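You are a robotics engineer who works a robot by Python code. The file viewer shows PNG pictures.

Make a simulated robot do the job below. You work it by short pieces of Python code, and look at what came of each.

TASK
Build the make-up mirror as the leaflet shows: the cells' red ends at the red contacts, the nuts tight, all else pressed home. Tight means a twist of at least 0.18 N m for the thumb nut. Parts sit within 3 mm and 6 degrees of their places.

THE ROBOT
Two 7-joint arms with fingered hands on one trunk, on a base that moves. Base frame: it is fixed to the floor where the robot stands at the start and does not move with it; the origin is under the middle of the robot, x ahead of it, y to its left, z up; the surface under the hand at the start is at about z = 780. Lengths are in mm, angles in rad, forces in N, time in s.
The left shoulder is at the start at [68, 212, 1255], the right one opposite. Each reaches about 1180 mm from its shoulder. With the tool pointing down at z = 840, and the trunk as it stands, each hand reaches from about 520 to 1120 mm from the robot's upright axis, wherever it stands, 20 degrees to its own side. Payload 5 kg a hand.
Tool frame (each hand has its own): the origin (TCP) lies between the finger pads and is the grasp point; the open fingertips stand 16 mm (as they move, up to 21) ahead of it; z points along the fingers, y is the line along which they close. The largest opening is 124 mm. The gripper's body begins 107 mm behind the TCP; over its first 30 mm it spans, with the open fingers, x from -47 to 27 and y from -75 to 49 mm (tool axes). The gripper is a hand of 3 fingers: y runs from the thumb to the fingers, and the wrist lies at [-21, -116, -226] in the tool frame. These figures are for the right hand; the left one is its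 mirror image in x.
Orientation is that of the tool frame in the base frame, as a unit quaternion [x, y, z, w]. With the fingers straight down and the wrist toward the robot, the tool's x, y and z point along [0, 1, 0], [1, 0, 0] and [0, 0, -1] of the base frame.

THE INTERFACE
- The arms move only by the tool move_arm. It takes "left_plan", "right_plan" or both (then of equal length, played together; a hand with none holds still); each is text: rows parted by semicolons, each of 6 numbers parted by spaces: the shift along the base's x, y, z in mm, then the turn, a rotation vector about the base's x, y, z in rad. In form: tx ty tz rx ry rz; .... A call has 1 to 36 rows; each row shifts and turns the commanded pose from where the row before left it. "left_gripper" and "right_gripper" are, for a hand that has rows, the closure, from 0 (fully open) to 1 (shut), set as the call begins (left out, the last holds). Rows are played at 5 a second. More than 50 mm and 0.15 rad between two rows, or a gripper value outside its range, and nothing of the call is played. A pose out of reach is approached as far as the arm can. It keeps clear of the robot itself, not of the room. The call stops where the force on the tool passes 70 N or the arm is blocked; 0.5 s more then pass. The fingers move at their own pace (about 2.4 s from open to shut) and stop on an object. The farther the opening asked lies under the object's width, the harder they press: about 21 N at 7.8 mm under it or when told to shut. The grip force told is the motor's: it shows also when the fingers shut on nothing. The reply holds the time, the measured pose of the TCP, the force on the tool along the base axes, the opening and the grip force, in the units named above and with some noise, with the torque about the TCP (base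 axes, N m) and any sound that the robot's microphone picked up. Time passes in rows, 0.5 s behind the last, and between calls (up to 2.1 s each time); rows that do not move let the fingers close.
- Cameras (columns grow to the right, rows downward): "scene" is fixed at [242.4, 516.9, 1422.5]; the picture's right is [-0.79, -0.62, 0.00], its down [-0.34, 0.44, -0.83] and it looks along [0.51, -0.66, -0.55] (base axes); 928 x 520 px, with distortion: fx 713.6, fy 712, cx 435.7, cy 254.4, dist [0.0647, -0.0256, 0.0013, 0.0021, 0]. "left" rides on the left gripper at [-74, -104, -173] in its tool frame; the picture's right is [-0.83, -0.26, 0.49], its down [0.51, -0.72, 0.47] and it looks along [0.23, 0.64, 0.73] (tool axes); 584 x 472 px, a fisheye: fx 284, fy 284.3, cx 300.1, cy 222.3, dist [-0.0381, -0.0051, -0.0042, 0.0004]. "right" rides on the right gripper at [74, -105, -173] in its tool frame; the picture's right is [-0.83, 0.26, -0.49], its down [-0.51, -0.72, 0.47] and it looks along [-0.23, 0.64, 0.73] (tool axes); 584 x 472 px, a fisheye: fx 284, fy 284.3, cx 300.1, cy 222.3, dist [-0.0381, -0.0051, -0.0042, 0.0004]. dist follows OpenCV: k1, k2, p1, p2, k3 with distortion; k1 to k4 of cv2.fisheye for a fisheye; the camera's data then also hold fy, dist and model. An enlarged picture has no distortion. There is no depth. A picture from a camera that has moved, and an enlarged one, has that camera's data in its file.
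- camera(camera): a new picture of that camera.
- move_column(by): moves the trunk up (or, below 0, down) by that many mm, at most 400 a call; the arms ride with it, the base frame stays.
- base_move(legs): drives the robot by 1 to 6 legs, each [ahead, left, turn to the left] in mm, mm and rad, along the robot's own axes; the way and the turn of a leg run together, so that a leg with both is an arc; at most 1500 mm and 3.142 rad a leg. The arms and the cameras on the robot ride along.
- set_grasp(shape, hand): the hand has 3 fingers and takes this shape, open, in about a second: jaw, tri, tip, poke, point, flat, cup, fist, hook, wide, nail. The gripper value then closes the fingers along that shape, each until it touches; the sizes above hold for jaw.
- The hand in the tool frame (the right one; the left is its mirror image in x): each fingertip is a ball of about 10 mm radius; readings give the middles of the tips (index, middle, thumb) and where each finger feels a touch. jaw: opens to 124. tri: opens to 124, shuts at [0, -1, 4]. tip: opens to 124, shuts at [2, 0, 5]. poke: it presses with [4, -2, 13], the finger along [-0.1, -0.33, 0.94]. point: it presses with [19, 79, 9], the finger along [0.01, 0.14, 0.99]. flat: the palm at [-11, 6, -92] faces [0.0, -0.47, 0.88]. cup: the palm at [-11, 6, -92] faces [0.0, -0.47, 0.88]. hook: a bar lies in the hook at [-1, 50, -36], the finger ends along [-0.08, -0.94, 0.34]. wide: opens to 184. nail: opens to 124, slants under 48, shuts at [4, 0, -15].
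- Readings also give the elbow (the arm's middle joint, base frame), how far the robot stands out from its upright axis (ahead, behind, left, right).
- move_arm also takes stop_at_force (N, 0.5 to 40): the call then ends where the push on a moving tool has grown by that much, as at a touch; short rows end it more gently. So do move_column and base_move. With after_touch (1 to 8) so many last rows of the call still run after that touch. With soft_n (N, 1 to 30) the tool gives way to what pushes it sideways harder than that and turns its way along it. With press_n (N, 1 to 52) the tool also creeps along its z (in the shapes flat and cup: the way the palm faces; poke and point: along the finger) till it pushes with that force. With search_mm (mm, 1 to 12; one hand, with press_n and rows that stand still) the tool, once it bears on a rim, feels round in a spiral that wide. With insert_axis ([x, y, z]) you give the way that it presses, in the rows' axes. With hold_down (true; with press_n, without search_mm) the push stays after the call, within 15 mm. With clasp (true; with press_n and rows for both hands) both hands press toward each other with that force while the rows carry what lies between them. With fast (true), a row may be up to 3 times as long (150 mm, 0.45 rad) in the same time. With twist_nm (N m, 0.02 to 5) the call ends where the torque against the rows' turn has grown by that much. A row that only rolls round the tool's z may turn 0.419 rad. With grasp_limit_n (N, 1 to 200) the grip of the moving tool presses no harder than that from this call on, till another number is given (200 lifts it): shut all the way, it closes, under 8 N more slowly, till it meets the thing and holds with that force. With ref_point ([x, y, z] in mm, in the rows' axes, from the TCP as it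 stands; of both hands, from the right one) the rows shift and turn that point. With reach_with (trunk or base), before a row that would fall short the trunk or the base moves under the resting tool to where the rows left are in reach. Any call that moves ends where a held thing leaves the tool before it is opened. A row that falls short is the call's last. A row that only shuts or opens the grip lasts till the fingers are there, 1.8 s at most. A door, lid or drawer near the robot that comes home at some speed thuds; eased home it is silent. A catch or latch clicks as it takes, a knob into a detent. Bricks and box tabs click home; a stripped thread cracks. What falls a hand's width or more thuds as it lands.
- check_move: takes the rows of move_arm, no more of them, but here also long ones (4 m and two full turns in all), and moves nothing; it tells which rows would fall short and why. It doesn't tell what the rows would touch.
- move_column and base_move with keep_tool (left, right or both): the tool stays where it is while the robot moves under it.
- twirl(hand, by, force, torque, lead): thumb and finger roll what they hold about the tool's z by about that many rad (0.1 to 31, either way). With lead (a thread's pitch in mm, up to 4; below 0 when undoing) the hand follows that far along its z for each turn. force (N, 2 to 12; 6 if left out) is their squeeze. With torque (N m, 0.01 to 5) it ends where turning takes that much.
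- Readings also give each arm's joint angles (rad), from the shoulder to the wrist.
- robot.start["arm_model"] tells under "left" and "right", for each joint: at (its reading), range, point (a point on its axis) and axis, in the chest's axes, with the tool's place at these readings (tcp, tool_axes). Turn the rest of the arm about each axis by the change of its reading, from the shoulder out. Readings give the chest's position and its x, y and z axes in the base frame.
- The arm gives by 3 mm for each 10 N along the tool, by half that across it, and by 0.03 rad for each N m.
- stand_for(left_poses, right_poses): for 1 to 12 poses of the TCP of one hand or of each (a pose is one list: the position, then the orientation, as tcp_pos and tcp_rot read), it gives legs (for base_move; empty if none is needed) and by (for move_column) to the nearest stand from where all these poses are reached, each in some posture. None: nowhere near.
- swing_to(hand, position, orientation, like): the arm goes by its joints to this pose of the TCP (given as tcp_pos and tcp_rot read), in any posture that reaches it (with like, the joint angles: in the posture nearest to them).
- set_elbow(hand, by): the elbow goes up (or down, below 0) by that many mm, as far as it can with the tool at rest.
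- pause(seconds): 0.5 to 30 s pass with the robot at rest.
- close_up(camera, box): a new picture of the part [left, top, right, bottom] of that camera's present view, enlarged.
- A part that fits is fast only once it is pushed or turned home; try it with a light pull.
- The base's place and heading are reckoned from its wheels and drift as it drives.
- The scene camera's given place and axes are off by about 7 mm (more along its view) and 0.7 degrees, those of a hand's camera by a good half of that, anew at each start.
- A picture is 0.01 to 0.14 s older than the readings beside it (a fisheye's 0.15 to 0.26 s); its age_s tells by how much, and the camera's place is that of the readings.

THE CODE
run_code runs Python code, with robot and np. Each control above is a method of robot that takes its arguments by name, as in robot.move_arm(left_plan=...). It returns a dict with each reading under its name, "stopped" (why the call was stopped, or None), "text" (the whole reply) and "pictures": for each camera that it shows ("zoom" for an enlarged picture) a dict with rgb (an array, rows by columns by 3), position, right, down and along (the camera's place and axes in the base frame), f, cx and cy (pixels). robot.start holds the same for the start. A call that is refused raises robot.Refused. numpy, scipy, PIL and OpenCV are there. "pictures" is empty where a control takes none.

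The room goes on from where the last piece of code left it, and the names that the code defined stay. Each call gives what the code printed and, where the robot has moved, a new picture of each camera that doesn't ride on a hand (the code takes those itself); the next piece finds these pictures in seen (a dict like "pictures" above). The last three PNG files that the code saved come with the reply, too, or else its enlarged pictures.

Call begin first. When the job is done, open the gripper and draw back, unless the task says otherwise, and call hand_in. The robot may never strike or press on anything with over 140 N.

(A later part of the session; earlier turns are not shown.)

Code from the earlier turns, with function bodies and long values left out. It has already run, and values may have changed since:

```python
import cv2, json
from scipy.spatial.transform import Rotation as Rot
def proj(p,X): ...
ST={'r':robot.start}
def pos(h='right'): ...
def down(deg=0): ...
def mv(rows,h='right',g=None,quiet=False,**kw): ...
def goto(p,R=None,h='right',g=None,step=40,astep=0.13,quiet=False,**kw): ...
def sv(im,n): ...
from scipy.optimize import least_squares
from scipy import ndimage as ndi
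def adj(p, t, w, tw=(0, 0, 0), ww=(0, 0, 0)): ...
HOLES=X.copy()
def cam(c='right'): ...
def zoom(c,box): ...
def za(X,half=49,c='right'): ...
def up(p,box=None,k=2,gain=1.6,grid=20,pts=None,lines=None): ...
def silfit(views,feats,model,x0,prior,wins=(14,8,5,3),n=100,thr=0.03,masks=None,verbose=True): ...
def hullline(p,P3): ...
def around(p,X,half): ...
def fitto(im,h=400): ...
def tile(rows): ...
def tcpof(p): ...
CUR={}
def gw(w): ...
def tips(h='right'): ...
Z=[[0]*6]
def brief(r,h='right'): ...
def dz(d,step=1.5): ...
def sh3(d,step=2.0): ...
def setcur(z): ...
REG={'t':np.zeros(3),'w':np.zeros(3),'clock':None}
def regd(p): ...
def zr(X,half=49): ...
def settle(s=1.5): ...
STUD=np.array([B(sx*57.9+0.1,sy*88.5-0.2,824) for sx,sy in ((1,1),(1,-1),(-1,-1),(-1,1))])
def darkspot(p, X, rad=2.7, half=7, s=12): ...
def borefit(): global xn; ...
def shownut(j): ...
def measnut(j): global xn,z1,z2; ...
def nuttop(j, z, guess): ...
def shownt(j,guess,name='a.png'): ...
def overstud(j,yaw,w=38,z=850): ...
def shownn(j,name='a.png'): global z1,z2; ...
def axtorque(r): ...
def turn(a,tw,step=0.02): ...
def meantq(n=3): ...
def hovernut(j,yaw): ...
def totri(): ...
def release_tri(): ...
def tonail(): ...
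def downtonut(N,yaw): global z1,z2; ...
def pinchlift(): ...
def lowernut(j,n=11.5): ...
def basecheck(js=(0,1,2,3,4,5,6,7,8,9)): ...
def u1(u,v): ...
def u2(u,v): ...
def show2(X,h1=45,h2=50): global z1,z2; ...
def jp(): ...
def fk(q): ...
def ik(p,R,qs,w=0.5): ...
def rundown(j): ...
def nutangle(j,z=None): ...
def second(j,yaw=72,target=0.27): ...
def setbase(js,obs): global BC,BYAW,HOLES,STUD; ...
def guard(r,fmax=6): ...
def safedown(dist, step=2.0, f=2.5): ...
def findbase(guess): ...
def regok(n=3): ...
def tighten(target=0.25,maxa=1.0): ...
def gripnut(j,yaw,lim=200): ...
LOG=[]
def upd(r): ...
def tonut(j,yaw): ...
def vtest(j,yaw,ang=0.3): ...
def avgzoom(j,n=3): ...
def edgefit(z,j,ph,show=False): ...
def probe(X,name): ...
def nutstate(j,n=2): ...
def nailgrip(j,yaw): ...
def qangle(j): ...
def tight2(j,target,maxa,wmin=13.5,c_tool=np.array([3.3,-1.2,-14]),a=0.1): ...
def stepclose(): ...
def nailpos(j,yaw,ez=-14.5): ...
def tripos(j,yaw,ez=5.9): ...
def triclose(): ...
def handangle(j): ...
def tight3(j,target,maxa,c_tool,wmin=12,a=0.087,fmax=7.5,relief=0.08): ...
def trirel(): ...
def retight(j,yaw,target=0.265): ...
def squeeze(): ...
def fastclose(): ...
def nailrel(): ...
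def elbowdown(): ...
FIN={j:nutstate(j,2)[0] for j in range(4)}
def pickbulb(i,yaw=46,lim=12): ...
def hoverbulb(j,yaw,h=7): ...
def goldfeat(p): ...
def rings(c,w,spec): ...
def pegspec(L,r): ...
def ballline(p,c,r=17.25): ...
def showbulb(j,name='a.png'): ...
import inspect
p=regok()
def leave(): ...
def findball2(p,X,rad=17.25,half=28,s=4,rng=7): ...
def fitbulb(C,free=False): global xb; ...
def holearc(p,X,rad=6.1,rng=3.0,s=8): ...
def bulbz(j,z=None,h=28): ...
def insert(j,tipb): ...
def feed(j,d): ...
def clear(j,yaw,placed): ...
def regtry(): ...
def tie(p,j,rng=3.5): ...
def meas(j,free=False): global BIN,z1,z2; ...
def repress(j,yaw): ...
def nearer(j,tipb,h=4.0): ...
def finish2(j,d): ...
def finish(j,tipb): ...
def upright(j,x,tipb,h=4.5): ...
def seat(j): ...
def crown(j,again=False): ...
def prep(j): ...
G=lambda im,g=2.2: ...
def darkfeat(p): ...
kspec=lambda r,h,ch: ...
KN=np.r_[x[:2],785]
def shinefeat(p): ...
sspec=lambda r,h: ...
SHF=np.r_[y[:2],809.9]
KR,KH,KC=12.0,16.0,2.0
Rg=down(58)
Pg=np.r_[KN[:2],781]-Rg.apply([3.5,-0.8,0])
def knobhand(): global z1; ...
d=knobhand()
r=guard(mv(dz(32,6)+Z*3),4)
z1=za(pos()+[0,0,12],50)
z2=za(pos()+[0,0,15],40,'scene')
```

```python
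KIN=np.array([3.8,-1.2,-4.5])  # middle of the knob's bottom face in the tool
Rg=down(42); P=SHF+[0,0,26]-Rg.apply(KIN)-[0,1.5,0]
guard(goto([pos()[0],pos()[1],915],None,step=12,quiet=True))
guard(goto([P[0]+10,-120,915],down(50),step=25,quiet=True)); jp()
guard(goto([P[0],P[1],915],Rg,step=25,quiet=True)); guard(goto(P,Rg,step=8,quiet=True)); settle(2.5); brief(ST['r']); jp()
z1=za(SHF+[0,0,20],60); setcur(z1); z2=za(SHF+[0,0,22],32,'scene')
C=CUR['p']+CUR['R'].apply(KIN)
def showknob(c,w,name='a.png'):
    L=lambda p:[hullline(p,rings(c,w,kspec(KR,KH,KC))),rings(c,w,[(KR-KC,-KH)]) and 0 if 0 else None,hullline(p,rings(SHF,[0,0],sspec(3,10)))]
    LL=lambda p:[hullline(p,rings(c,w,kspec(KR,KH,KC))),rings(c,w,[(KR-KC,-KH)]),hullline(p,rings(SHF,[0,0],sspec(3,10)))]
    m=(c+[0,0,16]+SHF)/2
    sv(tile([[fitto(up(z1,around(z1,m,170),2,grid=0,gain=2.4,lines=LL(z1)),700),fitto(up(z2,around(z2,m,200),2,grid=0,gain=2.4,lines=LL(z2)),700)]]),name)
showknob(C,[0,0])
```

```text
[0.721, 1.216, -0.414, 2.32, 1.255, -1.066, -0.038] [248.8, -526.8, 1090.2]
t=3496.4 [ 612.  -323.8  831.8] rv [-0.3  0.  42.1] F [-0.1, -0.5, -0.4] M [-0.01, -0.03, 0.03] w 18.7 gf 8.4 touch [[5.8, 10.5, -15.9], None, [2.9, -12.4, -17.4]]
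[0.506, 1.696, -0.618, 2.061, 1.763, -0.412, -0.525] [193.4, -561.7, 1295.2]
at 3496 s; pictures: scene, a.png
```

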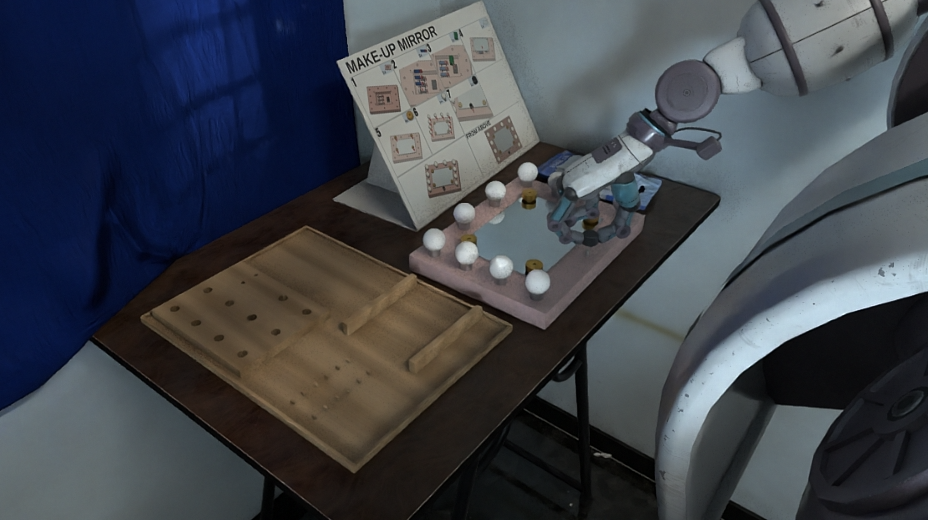

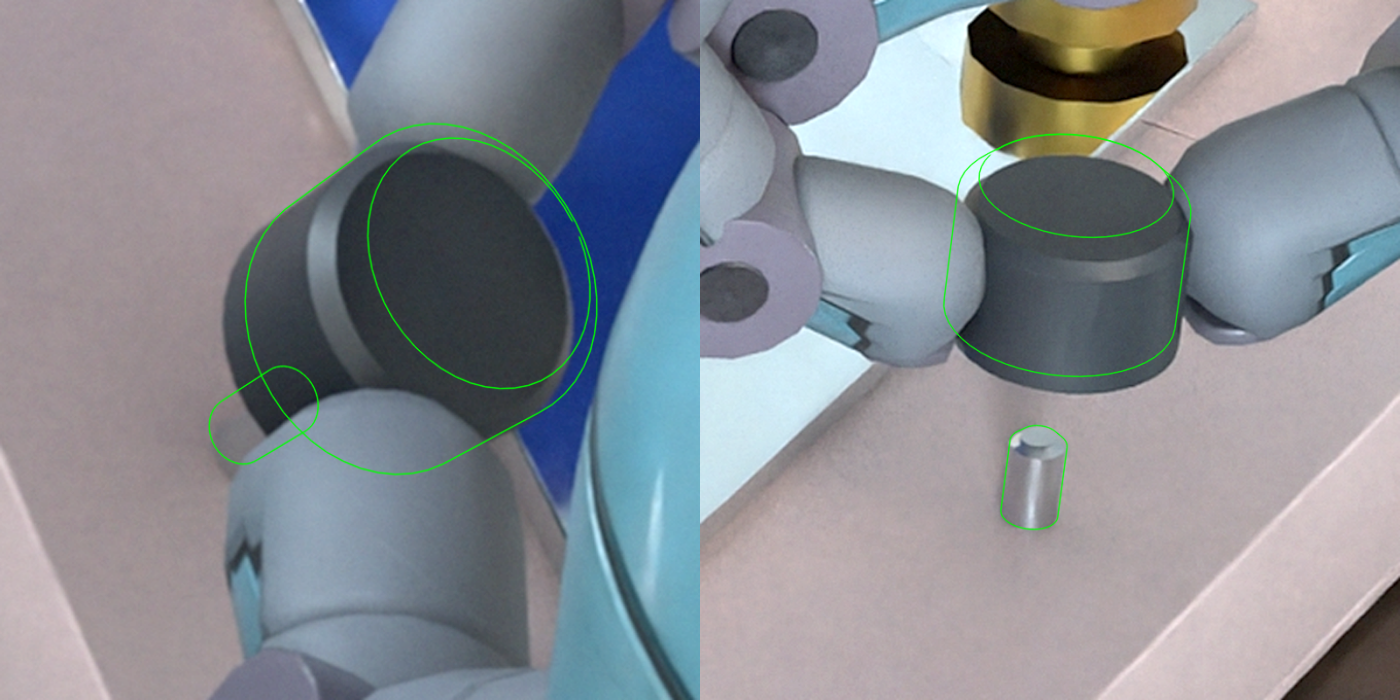

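```python
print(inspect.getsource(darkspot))
def reg2(show=False):
    p=cam('right'); ob=[]
    for j in range(10):
        X=HOLES[j]+[0,0,26.1]; uv=proj(p,X)
        if 25<uv[0]<560 and 25<uv[1]<447:
            a=findball2(p,X,rng=5)
            if a[1]>60 and a[2]<0.17 and a[3]>0.3: ob.append((X,proj(p,a[0]),'b%d'%j,a[1]))
    for j in range(4):
        X=np.r_[STUD[j][:2],826.6]; uv=proj(p,X)
        if 25<uv[0]<560 and 25<uv[1]<447:
            try:
                a,sc=darkspot(p,X); print('nut',j,(a-X).round(1),sc)
            except Exception as e: print(e)
    Xs=np.array([o[0] for o in ob]); U=np.array([o[1] for o in ob])
    f=lambda x:np.r_[((proj(adj(p,np.zeros(3),np.zeros(3),x[:3],x[3:]),Xs)-U)/0.3).ravel(),(x[:3]-[0,1,0.7])/[1.2,1.2,0.8],x[3:]/0.0008]
    o=least_squares(f,np.zeros(6),x_scale=[1,1,1,.001,.001,.001],loss='soft_l1'); REG['t']=o.x[:3]; REG['w']=o.x[3:]
    print('reg2',[(o_[2],o_[3]) for o_ in ob],REG['t'].round(2),'rms %.2f'%(np.sqrt(np.mean(o.fun[:-6]**2))*0.3))
    CUR['p'],CUR['R']=tcpof(p); CUR['p']=CUR['p']+REG['t']+np.cross(REG['w'],CUR['p']-p['position']); CUR['R']=Rot.from_rotvec(REG['w'])*CUR['R']
    return regd(p)
p=reg2()
im=G(p['rgb'],2.0).copy(); im=cv2.resize(im,None,fx=2,fy=2,interpolation=cv2.INTER_CUBIC)
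for X in [HOLES[j]+[0,0,26.1] for j in range(10)]+[np.r_[s[:2],826.6] for s in STUD]+[SHF]:
    u=proj(p,X)*2+0.5; cv2.circle(im,(int(u[0]),int(u[1])),2,(255,0,0),-1)
sv(im,'a.png')
```

```text
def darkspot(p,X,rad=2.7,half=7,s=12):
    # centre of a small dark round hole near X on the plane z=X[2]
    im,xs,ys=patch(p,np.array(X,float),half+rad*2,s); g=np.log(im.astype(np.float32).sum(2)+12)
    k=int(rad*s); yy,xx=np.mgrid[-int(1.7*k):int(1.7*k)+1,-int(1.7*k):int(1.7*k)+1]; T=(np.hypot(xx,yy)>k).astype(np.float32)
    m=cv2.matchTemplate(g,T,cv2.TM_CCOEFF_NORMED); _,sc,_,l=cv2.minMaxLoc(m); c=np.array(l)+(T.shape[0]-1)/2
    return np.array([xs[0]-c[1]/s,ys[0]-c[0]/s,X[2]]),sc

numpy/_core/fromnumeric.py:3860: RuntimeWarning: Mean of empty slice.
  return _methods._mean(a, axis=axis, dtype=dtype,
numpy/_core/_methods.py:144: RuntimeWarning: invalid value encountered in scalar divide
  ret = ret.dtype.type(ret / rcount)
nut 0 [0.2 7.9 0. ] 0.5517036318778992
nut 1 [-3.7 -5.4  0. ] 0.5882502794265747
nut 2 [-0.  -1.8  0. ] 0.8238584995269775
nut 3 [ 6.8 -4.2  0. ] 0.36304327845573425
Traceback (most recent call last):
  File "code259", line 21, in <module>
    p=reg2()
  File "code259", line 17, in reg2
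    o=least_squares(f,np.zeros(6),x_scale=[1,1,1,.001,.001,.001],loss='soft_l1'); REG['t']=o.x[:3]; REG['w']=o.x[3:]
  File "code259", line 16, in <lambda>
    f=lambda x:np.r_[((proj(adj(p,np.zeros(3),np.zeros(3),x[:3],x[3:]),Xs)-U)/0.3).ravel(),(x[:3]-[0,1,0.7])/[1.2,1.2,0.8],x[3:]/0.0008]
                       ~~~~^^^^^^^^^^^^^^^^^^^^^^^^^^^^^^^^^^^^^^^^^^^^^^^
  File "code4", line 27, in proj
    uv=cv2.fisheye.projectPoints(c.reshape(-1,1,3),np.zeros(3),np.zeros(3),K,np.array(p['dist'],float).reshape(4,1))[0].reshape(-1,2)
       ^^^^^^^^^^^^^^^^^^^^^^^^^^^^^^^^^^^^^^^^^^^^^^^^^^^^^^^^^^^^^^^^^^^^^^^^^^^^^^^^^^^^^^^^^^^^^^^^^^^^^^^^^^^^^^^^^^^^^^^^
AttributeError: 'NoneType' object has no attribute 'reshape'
at 3496 s; pictures: none, as the robot has not moved
```

```python
p=cam('right')
im=G(p['rgb'],2.0).copy(); im=cv2.resize(im,None,fx=2,fy=2,interpolation=cv2.INTER_CUBIC)
for X in [HOLES[j]+[0,0,26.1] for j in range(10)]+[np.r_[s[:2],826.6] for s in STUD]+[SHF]:
    u=proj(p,X)*2+0.5; cv2.circle(im,(int(u[0]),int(u[1])),2,(255,0,0),-1)
sv(im,'a.png')
import warnings
with warnings.catch_warnings():
    warnings.simplefilter('ignore')
    for j in range(10):
        X=HOLES[j]+[0,0,26.1]; a=findball2(p,X,rng=5); print(j,proj(p,X).round(),(a[0]-X).round(1),np.round(a[1:],2))
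```

```text
0 [362. 140.] [-0.2 -0.2 -0.6] [47.    0.18  0.64]
1 [333. 140.] [-0.1 -0.4 -0.5] [37.    0.14  0.52]
2 [294. 140.] [-0.6 -0.2 -0.8] [44.    0.17  0.53]
3 [245. 141.] [-0.5 -0.4 -0.7] [55.    0.15  0.69]
4 [400. 195.] [ 2.4 -6.   2.4] [6.   0.1  0.16]
5 [434. 256.] [-0.3  5.1 -1.4] [5.   0.12 0.04]
6 [460. 319.] [-1.3 -0.6 -2. ] [0.    nan 0.01]
7 [443. 344.] [-1.  -2.5  0.3] [14.    0.11  0.19]
8 [418. 375.] [-0.4 -1.6  0.7] [33.    0.16  0.87]
9 [382. 414.] [-1.6 -2.   0.1] [45.    0.18  0.93]
at 3496 s; pictures: a.png
```

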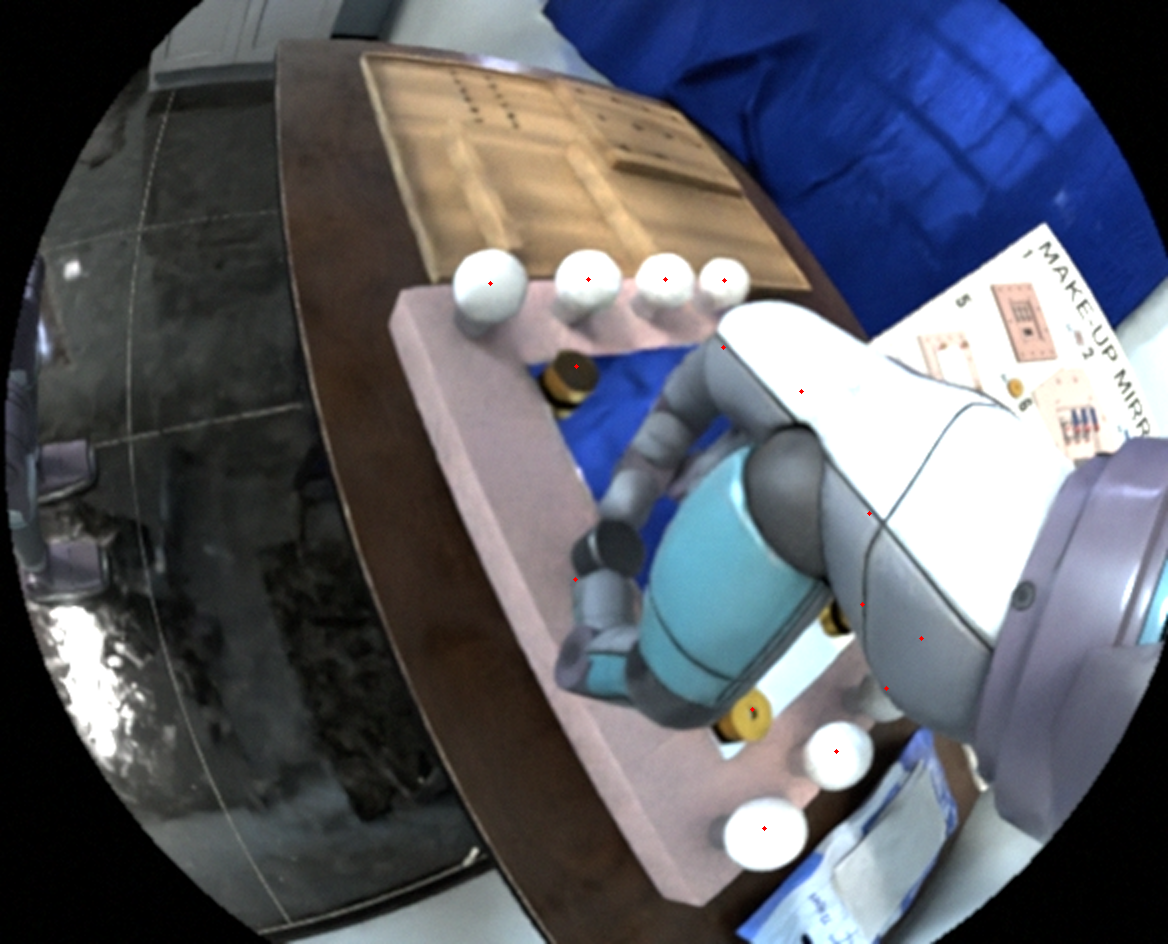

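```python
warnings.simplefilter('ignore')
def reg2():
    p=cam('right'); ob=[]
    for j in (0,1,2,3,8,9):
        X=HOLES[j]+[0,0,26.1]; a=findball2(p,X,rng=5)
        if a[1]>25 and a[3]>0.4: ob.append((X,proj(p,a[0]),'b%d'%j,a[1]))
    Xs=np.array([o[0] for o in ob]); U=np.array([o[1] for o in ob])
    f=lambda x:np.r_[((proj(adj(p,np.zeros(3),np.zeros(3),x[:3],x[3:]),Xs)-U)/0.3).ravel(),(x[:3]-[0,1,0.7])/[1.2,1.2,0.8],x[3:]/0.0008]
    o=least_squares(f,np.zeros(6),x_scale=[1,1,1,.001,.001,.001],loss='soft_l1'); REG['t']=o.x[:3]; REG['w']=o.x[3:]
    print('reg2',[o_[2] for o_ in ob],REG['t'].round(2),'rms %.2f'%(np.sqrt(np.mean(o.fun[:-6]**2))*0.3))
    CUR['p'],CUR['R']=tcpof(p); CUR['p']=CUR['p']+REG['t']+np.cross(REG['w'],CUR['p']-p['position']); CUR['R']=Rot.from_rotvec(REG['w'])*CUR['R']
    return regd(p)
def blackfeat(p):
    f=p['rgb'].astype(float)+3; g=np.log(f.max(-1)); return ndi.gaussian_filter(-g,0.8)
def measknob():
    global z1,z2,KIN
    reg2(); C=CUR['p']+CUR['R'].apply(KIN); z1=zr(C+[0,0,2],55); z2=za((C+SHF)/2+[0,0,8],32,'scene')
    return fitknob(C)
def fitknob(C):
    global KIN
    x=silfit([z1,z2],[blackfeat(z1),blackfeat(z2)],lambda x:rings(x[:3],x[3:],kspec(KR,KH,KC)),np.r_[C,0,0],[4,4,4,5,5],wins=(22,12,7,4,3),n=200,thr=0.05)
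    KIN=CUR['R'].inv().apply(x[:3]-CUR['p']); print('bottom - shaft top',(x[:3]-SHF-[0,0,10]).round(2),'tilt',x[3:].round(1),'KIN',KIN.round(1)); showknob(x[:3],x[3:]); return x
KIN=np.array([4.8,-1.7,-3.0]); x=measknob()
```

```text
reg2 ['b0', 'b1', 'b2', 'b3', 'b8', 'b9'] [ 1.51  1.16 -0.33] rms 0.45
fit [ 607.85 -321.74  834.96   -0.24   -0.34] n [154, 162] medres 0.95
bottom - shaft top [-1.73  1.72 15.06] tilt [-0.2 -0.3] KIN [ 5.  -3.3 -3.3]
at 3496 s; pictures: a.png
```

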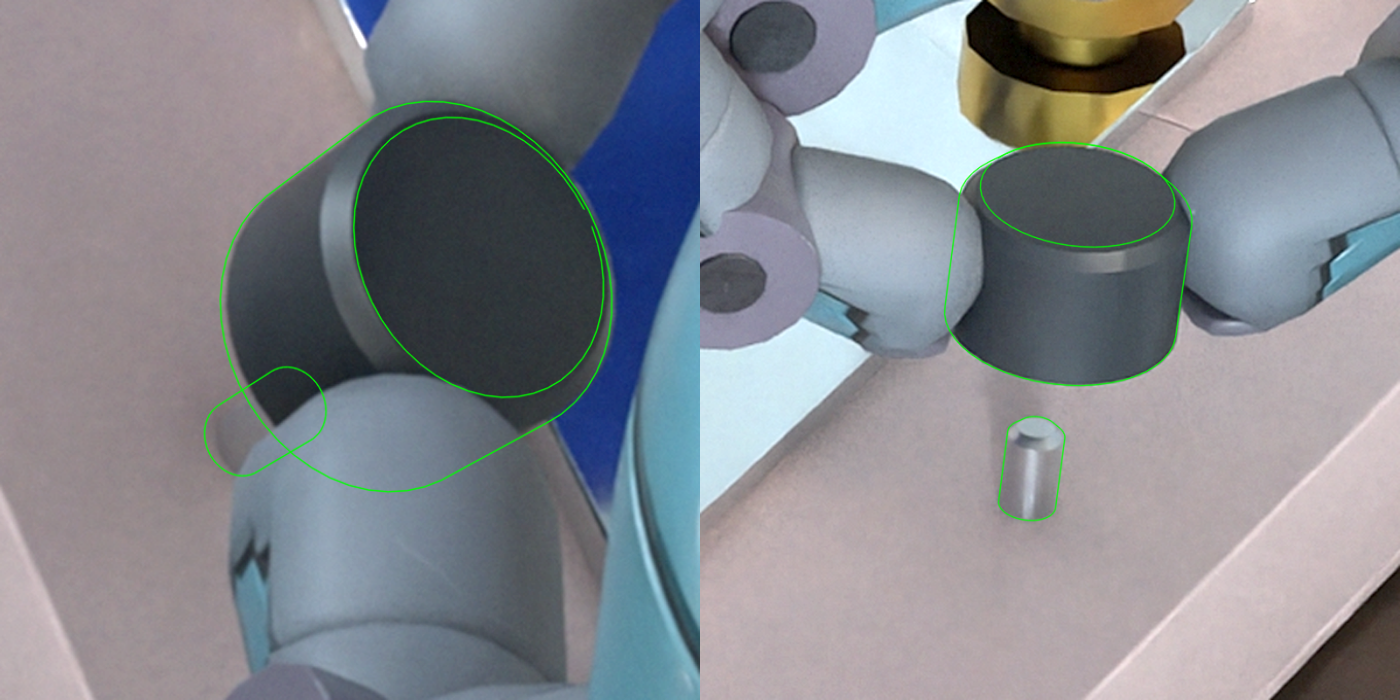

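```python
e=x[:3]-SHF-[0,0,10]
guard(mv(sh3([-e[0],-e[1],-(e[2]-3.5)],1.5)+Z*3),2.5); settle(1.0)
x=measknob()
```

```text
t=3498.6 [ 613.6 -326.   820. ] rv [-0.3  0.  42.1] F [0.3, 0.1, 0.2] M [-0.02, 0.0, -0.01] w 18.7 gf 8.2 touch [[6.0, 10.5, -15.3], None, [3.4, -13.2, -16.8]]
reg2 ['b0', 'b1', 'b2', 'b3', 'b8', 'b9'] [ 1.43  1.5  -0.76] rms 0.58
fit [ 609.01 -324.09  824.28    0.     -0.61] n [150, 163] medres 1.14
bottom - shaft top [-0.58 -0.63  4.38] tilt [ 0.  -0.6] KIN [ 5.1 -3.5 -3.8]
at 3500 s; pictures: scene, a.png
```

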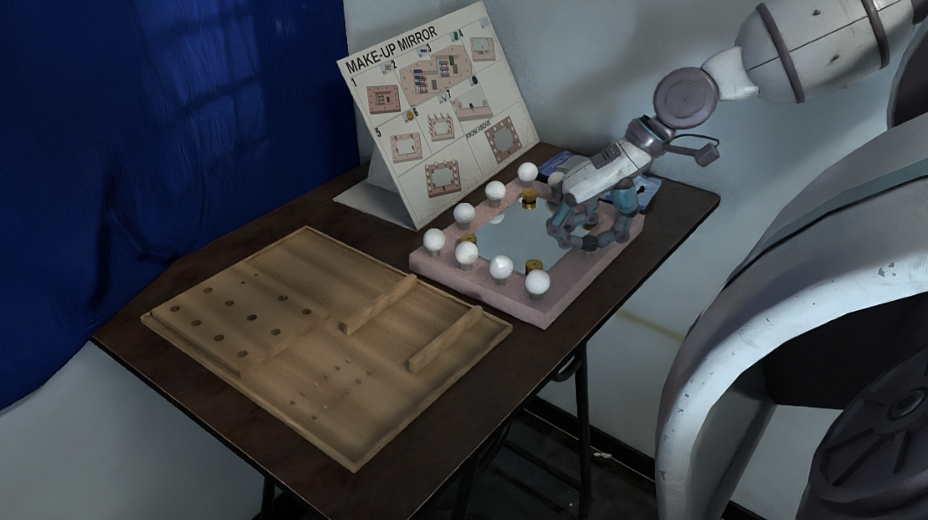

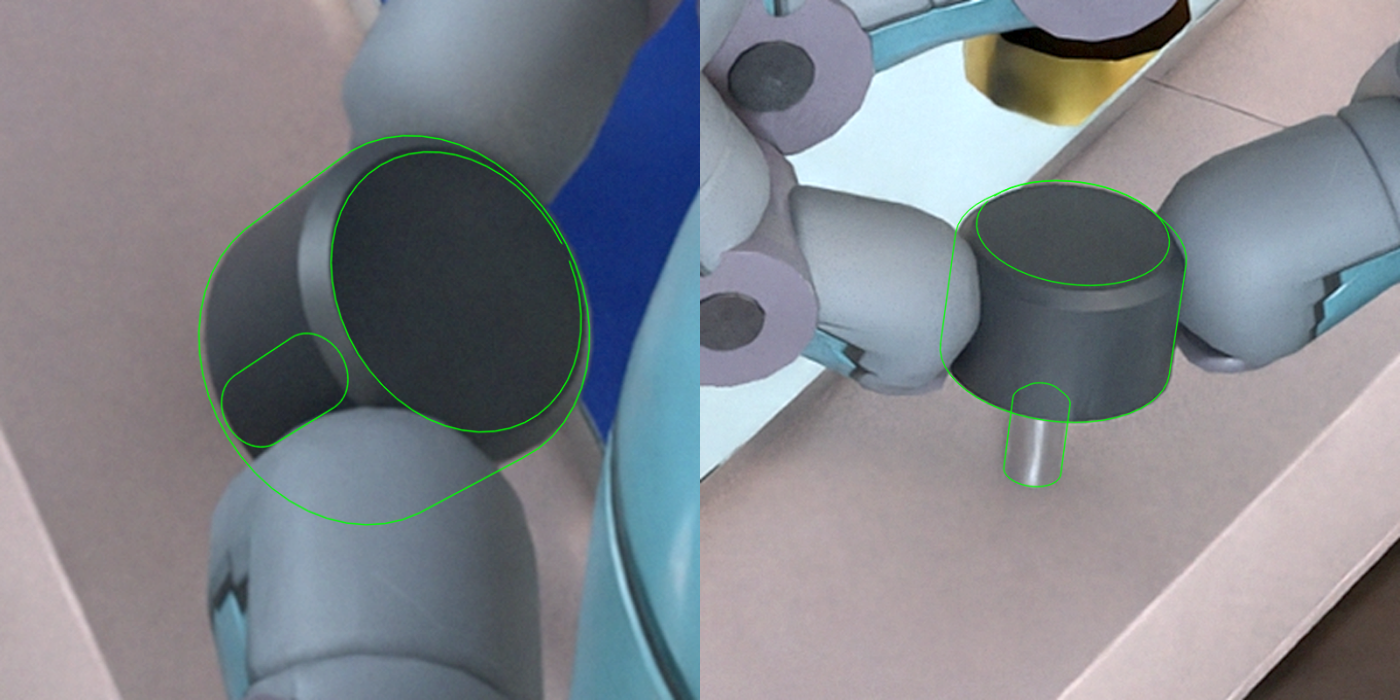

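```python
guard(mv(sh3([0.8,0.5,-2],1.0)+Z*2,quiet=True),2.5)
safedown(8,2.0,2.5)
x=measknob()
```

```text
t=3504.9 [ 614.9 -325.1  811.6] rv [-0.3  0.  42.1] F [-0.2, -0.1, 0.0] M [0.01, -0.01, 0.02] w 16.7 gf 7.5 touch [[5.0, 11.0, -14.1], None, [3.4, -13.1, -16.5]]
reg2 ['b0', 'b1', 'b2', 'b3', 'b8', 'b9'] [ 0.37  1.76 -0.24] rms 0.30
fit [ 609.77 -323.74  813.84   -4.48    1.65] n [126, 152] medres 1.16
bottom - shaft top [ 0.19 -0.28 -6.06] tilt [-4.5  1.7] KIN [ 4.6 -4.5 -3.1]
at 3505 s; pictures: scene, a.png
```

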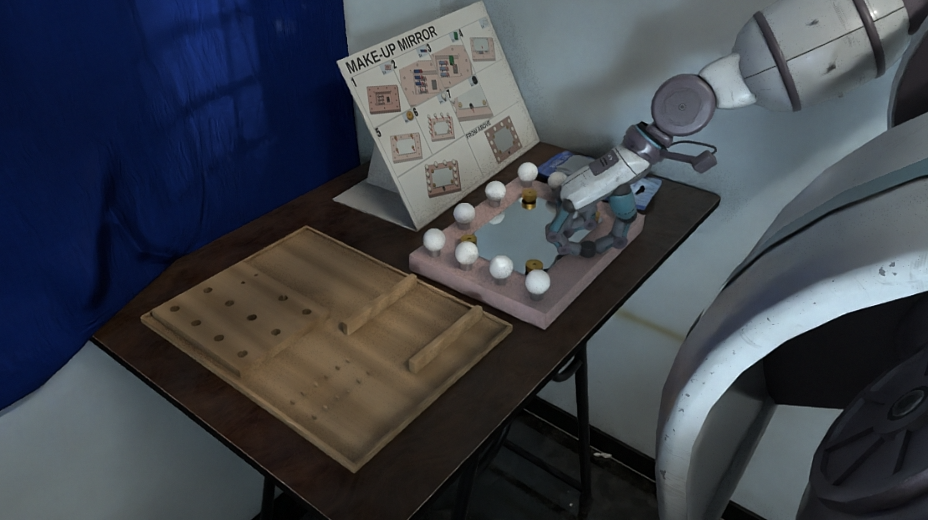

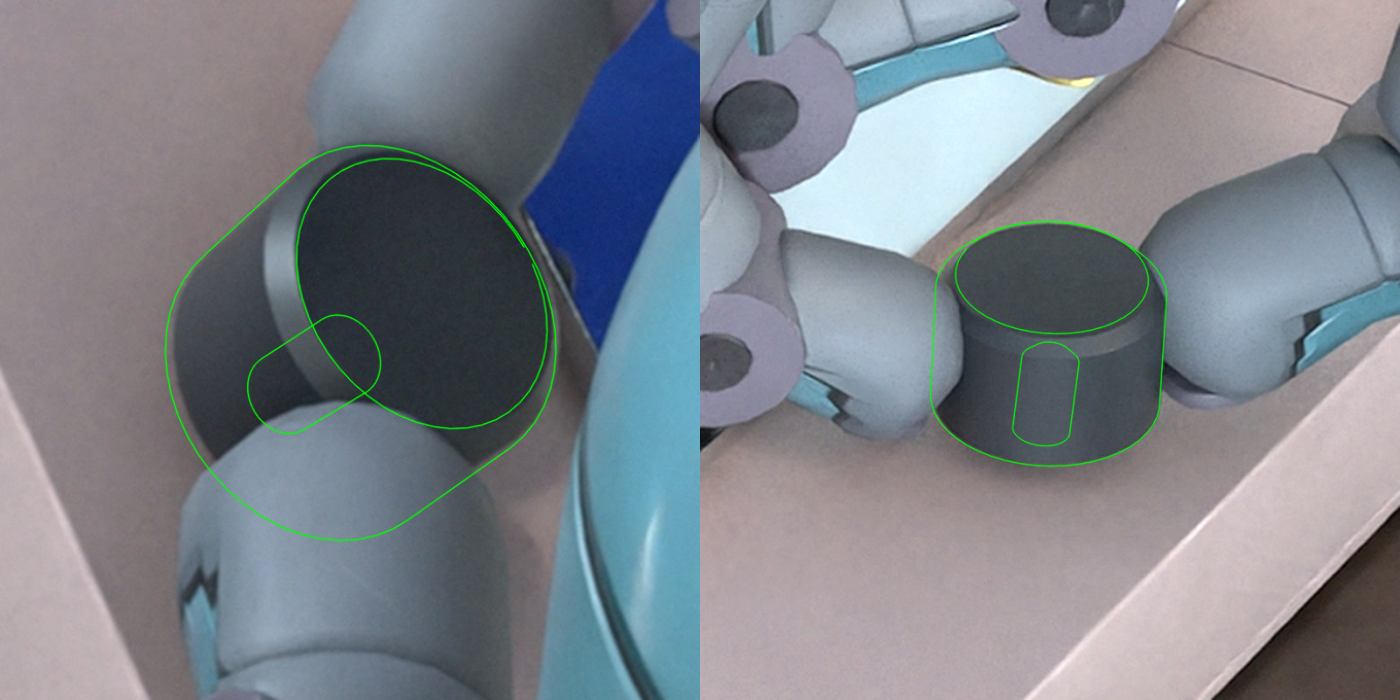

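```python
guard(mv(sh3([-0.3,-0.6,0],1)+Z*2,quiet=True),3)
guard(mv(Z*5,g=gw(31)),3)
guard(mv(dz(9,1.5)+dz(60,8)+Z*2),3)
guard(goto([pos()[0],pos()[1],935],None,step=15,quiet=True))
def knobscene():
    global z2
    z2=za(SHF+[0,0,10],24,'scene')
    x=silfit([z2],[blackfeat(z2)],lambda x:rings(x[:3],x[3:],kspec(KR,KH,KC)),np.r_[SHF+[0,0,2.5],0,0],[0.3,0.3,4,4,4],wins=(22,12,7,4,3),n=200,thr=0.05)
    print('knob bottom - shaft foot',(x[:3]-SHF).round(2),'tilt',x[3:].round(1))
    sv(fitto(up(z2,around(z2,SHF+[0,0,10],230),2,grid=0,gain=2.2,lines=[hullline(z2,rings(x[:3],x[3:],kspec(KR,KH,KC)))]),600),'a.png'); return x
x=knobscene(); jp()
```

```text
t=3507.6 [ 614.2 -326.2  808.7] rv [-0.3  0.  42.1] F [-0.7, -0.1, -0.5] M [0.01, 0.0, -0.03] w 32.3 gf 0.1 touch None
t=3510.9 [ 614.3 -325.4  879.6] rv [-0.5  0.  42.1] F [-0.2, -0.2, 0.8] M [0.0, -0.01, 0.03] w 32.3 gf 0.0 touch None
fit [ 611.8  -328.88  806.41   -0.97   -0.27] n [200] medres 0.37
knob bottom - shaft foot [ 2.21 -5.42 -3.49] tilt [-1.  -0.3]
[0.641, 1.866, -0.618, 2.129, 2.004, -0.475, -0.606] [174.8, -546.5, 1374.4]
at 3512 s; pictures: scene, a.png
```

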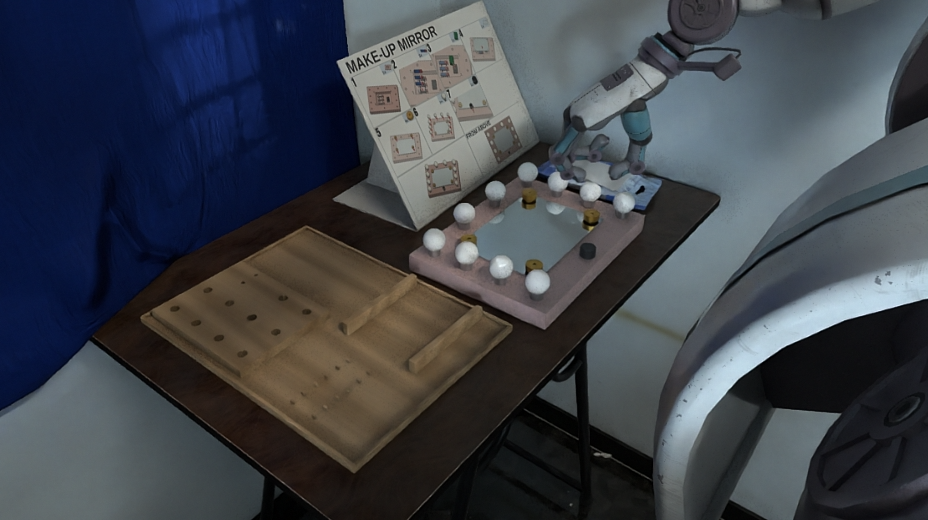

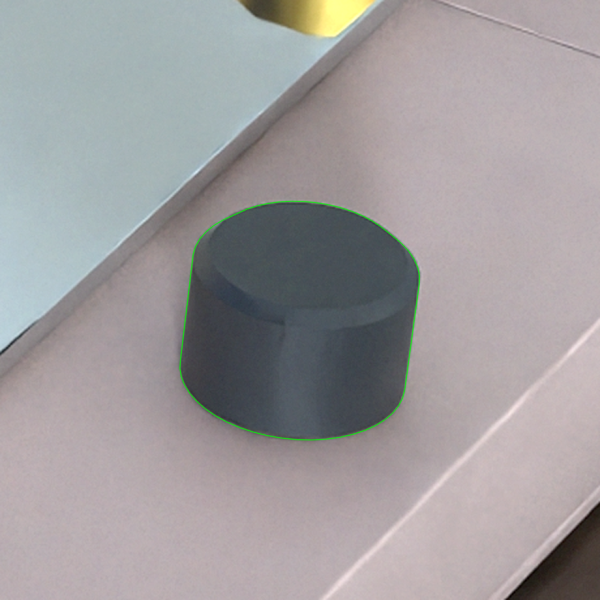

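```python
def knobscene():
    global z2
    z2=za(SHF+[0,0,10],24,'scene'); v=SHF-z2['position']; lat=np.array([-v[1],v[0],0])/np.hypot(*v[:2])
    mk_=lambda x:SHF+lat*x[0]+[0,0,x[1]]
    x=silfit([z2],[blackfeat(z2)],lambda x:rings(mk_(x),x[2:],kspec(KR,KH,KC)),[0,1,0,0],[2,4,4,4],wins=(22,12,7,4,3),n=200,thr=0.05,verbose=False)
    print('knob: side %.2f gap %.2f'%(x[0],x[1]),'tilt',x[2:].round(1))
    sv(fitto(up(z2,around(z2,SHF+[0,0,10],230),2,grid=0,gain=2.2,lines=[hullline(z2,rings(mk_(x),x[2:],kspec(KR,KH,KC)))]),600),'a.png'); return x
x0=knobscene()
upd(robot.set_grasp(shape='tip',hand='right')); settle(1.5)
mv(Z*12,g=1.0,grasp_limit_n=12); print(tips())
Rg=down(42); T=np.array([3.5,6.0,17.0]); P=SHF+[0,0,16.4+14]-Rg.apply(T)-[0.5,1.5,0]
guard(goto(P,Rg,step=8,quiet=True)); settle(2.0); reg2()
M=CUR['p']+CUR['R'].apply(T); e=SHF+[0,0,16.4]-M; print(e)
guard(mv(sh3([e[0],e[1],e[2]+5],1.5)+Z*2,quiet=True),2.5)
safedown(9,3.0,2.5)
z1=za(SHF+[0,0,18],50); z2=za(SHF+[0,0,20],32,'scene')
sv(np.hstack([G(fitto(z1['rgb'],500),2.2),G(fitto(z2['rgb'],500),2.0)]),'b.png')
```

```text
knob: side -0.15 gap 0.25 tilt [-0.1  0.4]
t=3521.5 [ 615.5 -326.2  933.9] rv [-0.3  0.  42.1] F [0.4, -0.2, 0.0] M [-0.03, 0.0, -0.02] w 0.0 gf 11.7 touch None
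[[  3.9   6.    5. ]
 [-13.   -3.3 -68.9]
 [ -1.   -8.4   3.6]]
reg2 ['b0', 'b1', 'b2', 'b3', 'b8', 'b9'] [ 1.77  1.76 -1.7 ] rms 0.37
[  0.14   0.69 -13.39]
   SOUND 3531.4 heard: snap
t=3531.4 [ 606.3 -330.1  843. ] rv [ 0.2  0.2 42. ] F [0.8, 0.1, 2.3] M [0.01, -0.02, 0.02] w 0.0 gf 11.9 touch None
    >> heard: snap | stopped in row 5 (right hand): the force on the tool changed by as much as was asked
at 3532 s; pictures: scene, a.png, b.png
```

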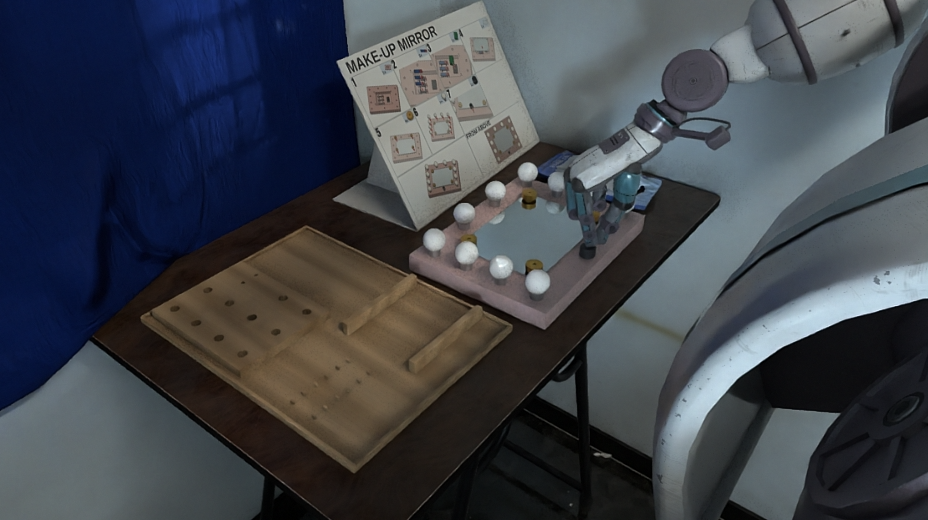

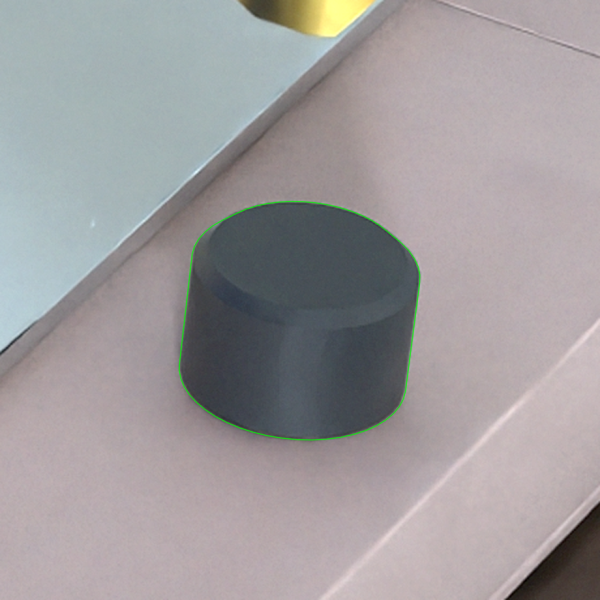

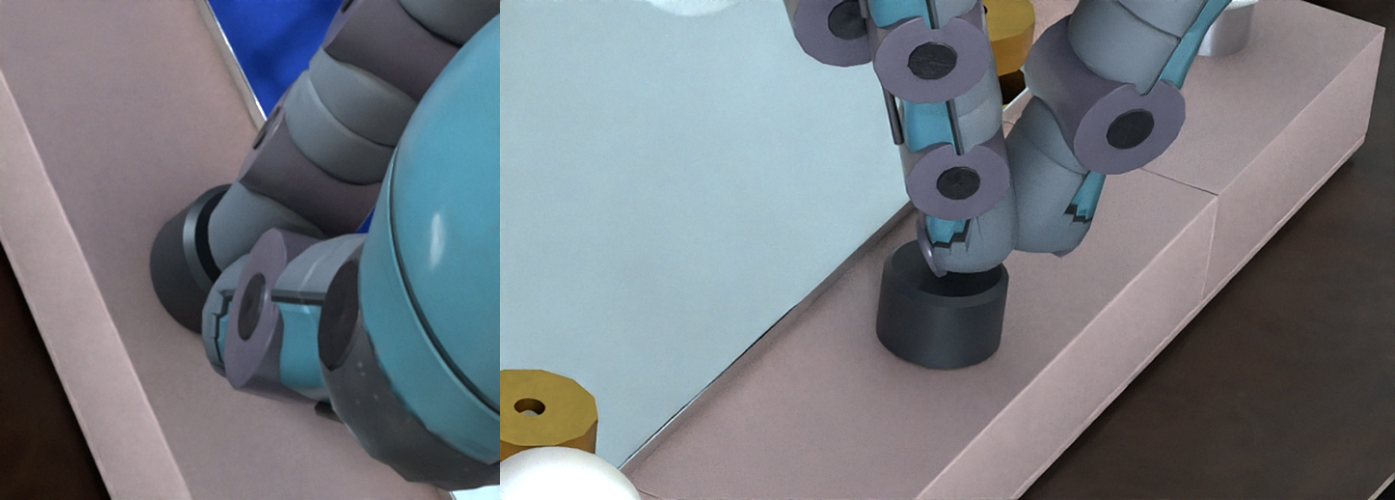

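```python
r=guard(mv(Z*6,press_n=8,insert_axis=[0,0,-1]),12)
r=guard(mv(Z*6,press_n=14,insert_axis=[0,0,-1]),18)
guard(mv(dz(12,2)+Z*1,quiet=True),4)
guard(goto([pos()[0],pos()[1],960],None,step=15,quiet=True))
guard(goto([600,-480,1040],down(30),step=25,quiet=True)); settle(1.5); jp()
x1=knobscene()
zz=zoom('scene',[380,140,680,340]); sv(G(fitto(zz['rgb'],900),1.7),'b.png')
for j in range(10):
    d,b,_=bulbz(j,zz,h=26); print(j,d.round(2),np.round(b,2))
print(LOG)
```

```text
t=3535.4 [ 606.6 -329.9  842.8] rv [ 0.2  0.1 42. ] F [1.2, -1.2, 9.0] M [0.11, -0.04, 0.0] w 0.0 gf 11.8 touch None
t=3536.8 [ 607.4 -328.8  843. ] rv [ 0.2 -0.1 42. ] F [0.4, -0.8, 13.5] M [0.16, -0.01, -0.01] w 0.0 gf 11.5 touch [[4.7, 4.5, 10.1], None, None]
[0.974, 2.021, -0.855, 1.925, 2.37, -0.667, -0.843] [101.2, -525.0, 1423.1]
knob: side 0.02 gap 0.47 tilt [-0.5  0.4]
0 [-0.1  -0.08 26.25] [109.     0.13   0.94]
1 [ 0.13  0.09 26.48] [98.    0.14  0.9 ]
2 [ 0.07  0.04 26.33] [92.    0.12  0.81]
3 [-0.01 -0.   26.71] [118.     0.11   0.99]
4 [ 0.24  0.17 26.53] [79.    0.15  0.76]
5 [ 0.2   0.13 26.42] [102.     0.13   0.95]
6 [ 0.09  0.05 26.25] [88.    0.13  0.98]
7 [ 0.53  0.27 26.19] [82.    0.15  0.8 ]
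8 [-0.03 -0.01 26.53] [75.    0.16  0.74]
9 [-0.27 -0.1  26.35] [73.    0.16  0.73]
[(2806.5, 'heard: snap'), (2866.9, 'heard: snap'), (2933.7, 'heard: snap'), (2996.3, 'heard: snap'), (3091.7, 'heard: snap'), (3172.0, 'heard: snap'), (3236.6, 'heard: snap'), (3303.3, 'heard: snap'), (3371.3, 'heard: snap'), (3441.7, 'heard: snap'), (3531.4, 'heard: snap')]
at 3544 s; pictures: scene, a.png, b.png
```

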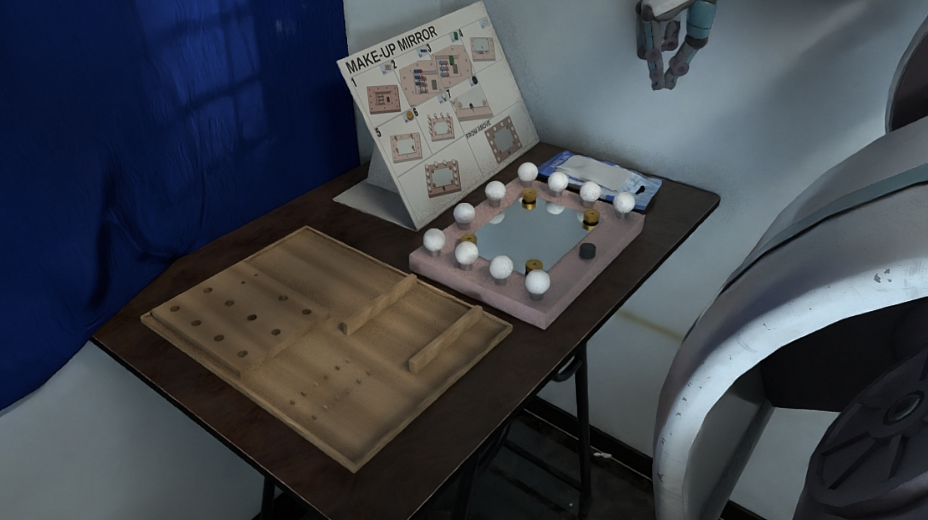

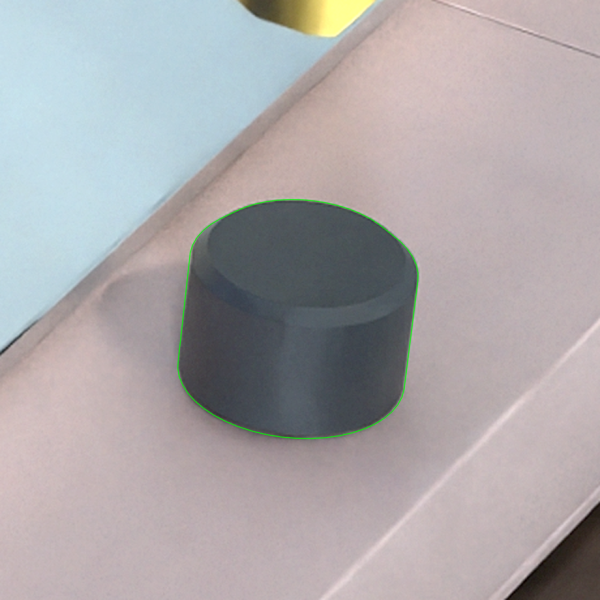

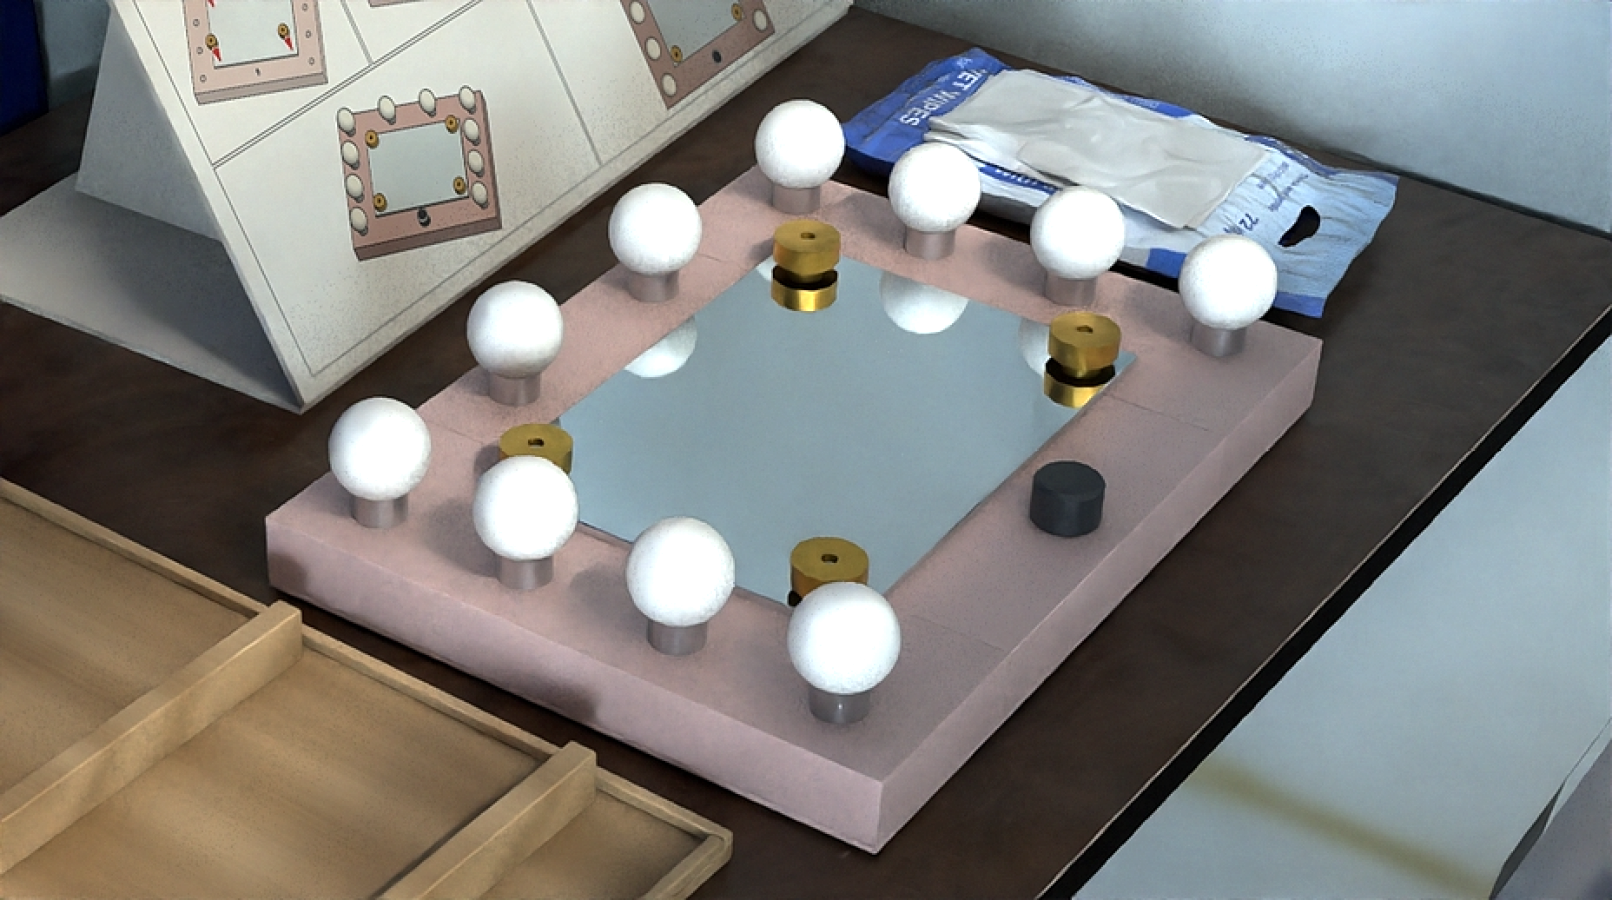

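```python
print('FIN',FIN)
ims=[]
for j in range(4):
    try:
        x,img=nutstate(j,2); print(j,np.round(x,2)); ims.append(fitto(np.array(img),380))
    except Exception as e: print(j,'err',e)
if ims: sv(np.hstack(ims),'a.png')
now=cam('scene')['rgb']; st=robot.start['pictures']['scene']['rgb']
sv(np.vstack([G(st[0:480,100:740],1.5),G(now[0:480,100:740],1.5)]),'b.png')
```

```text
FIN {0: array([-0.27,  0.3 , 17.73, 12.76, 12.81,  3.83]), 1: array([-0.35,  0.13, 17.15, 12.76, 12.81,  3.83]), 2: array([-0.02, -0.29, 15.86, 12.74, 12.83,  3.83]), 3: array([ 0.06, -0.08, 21.3 , 12.75, 12.81,  3.82])}
nut 0 angle 17.8 R 12.77 [-0.45  0.47] 4.76
0 c [ 1973.75 -2860.27] ph 18.1 R 61.18 top -2255.054 gap -2298.098 [149, 12, 0] med 0.2
0 [ 1973.75 -2860.27    18.11    61.18 -2255.05 -2298.1 ]
nut 1 angle 17.1 R 12.77 [-0.51  0.33] 4.48
1 c [-0.37  0.11] ph 17.5 R 12.75 top 12.815 gap 3.833 [160, 39, 56] med 0.11
1 [-0.37  0.11 17.52 12.75 12.81  3.83]
nut 2 angle 16.2 R 12.76 [-0.13 -0.12] 4.51
2 c [-0.03 -0.34] ph 16.0 R 12.75 top 12.813 gap 3.826 [161, 42, 53] med 0.19
2 [-0.03 -0.34 16.03 12.75 12.81  3.83]
nut 3 angle 20.8 R 12.76 [-0.1   0.08] 6.16
3 c [  9.49 -17.78] ph 21.3 R 13.05 top -1.196 gap -10.398 [163, 15, 0] med 0.11
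3 [  9.49 -17.78  21.33  13.05  -1.2  -10.4 ]
at 3544 s; pictures: a.png, b.png
```

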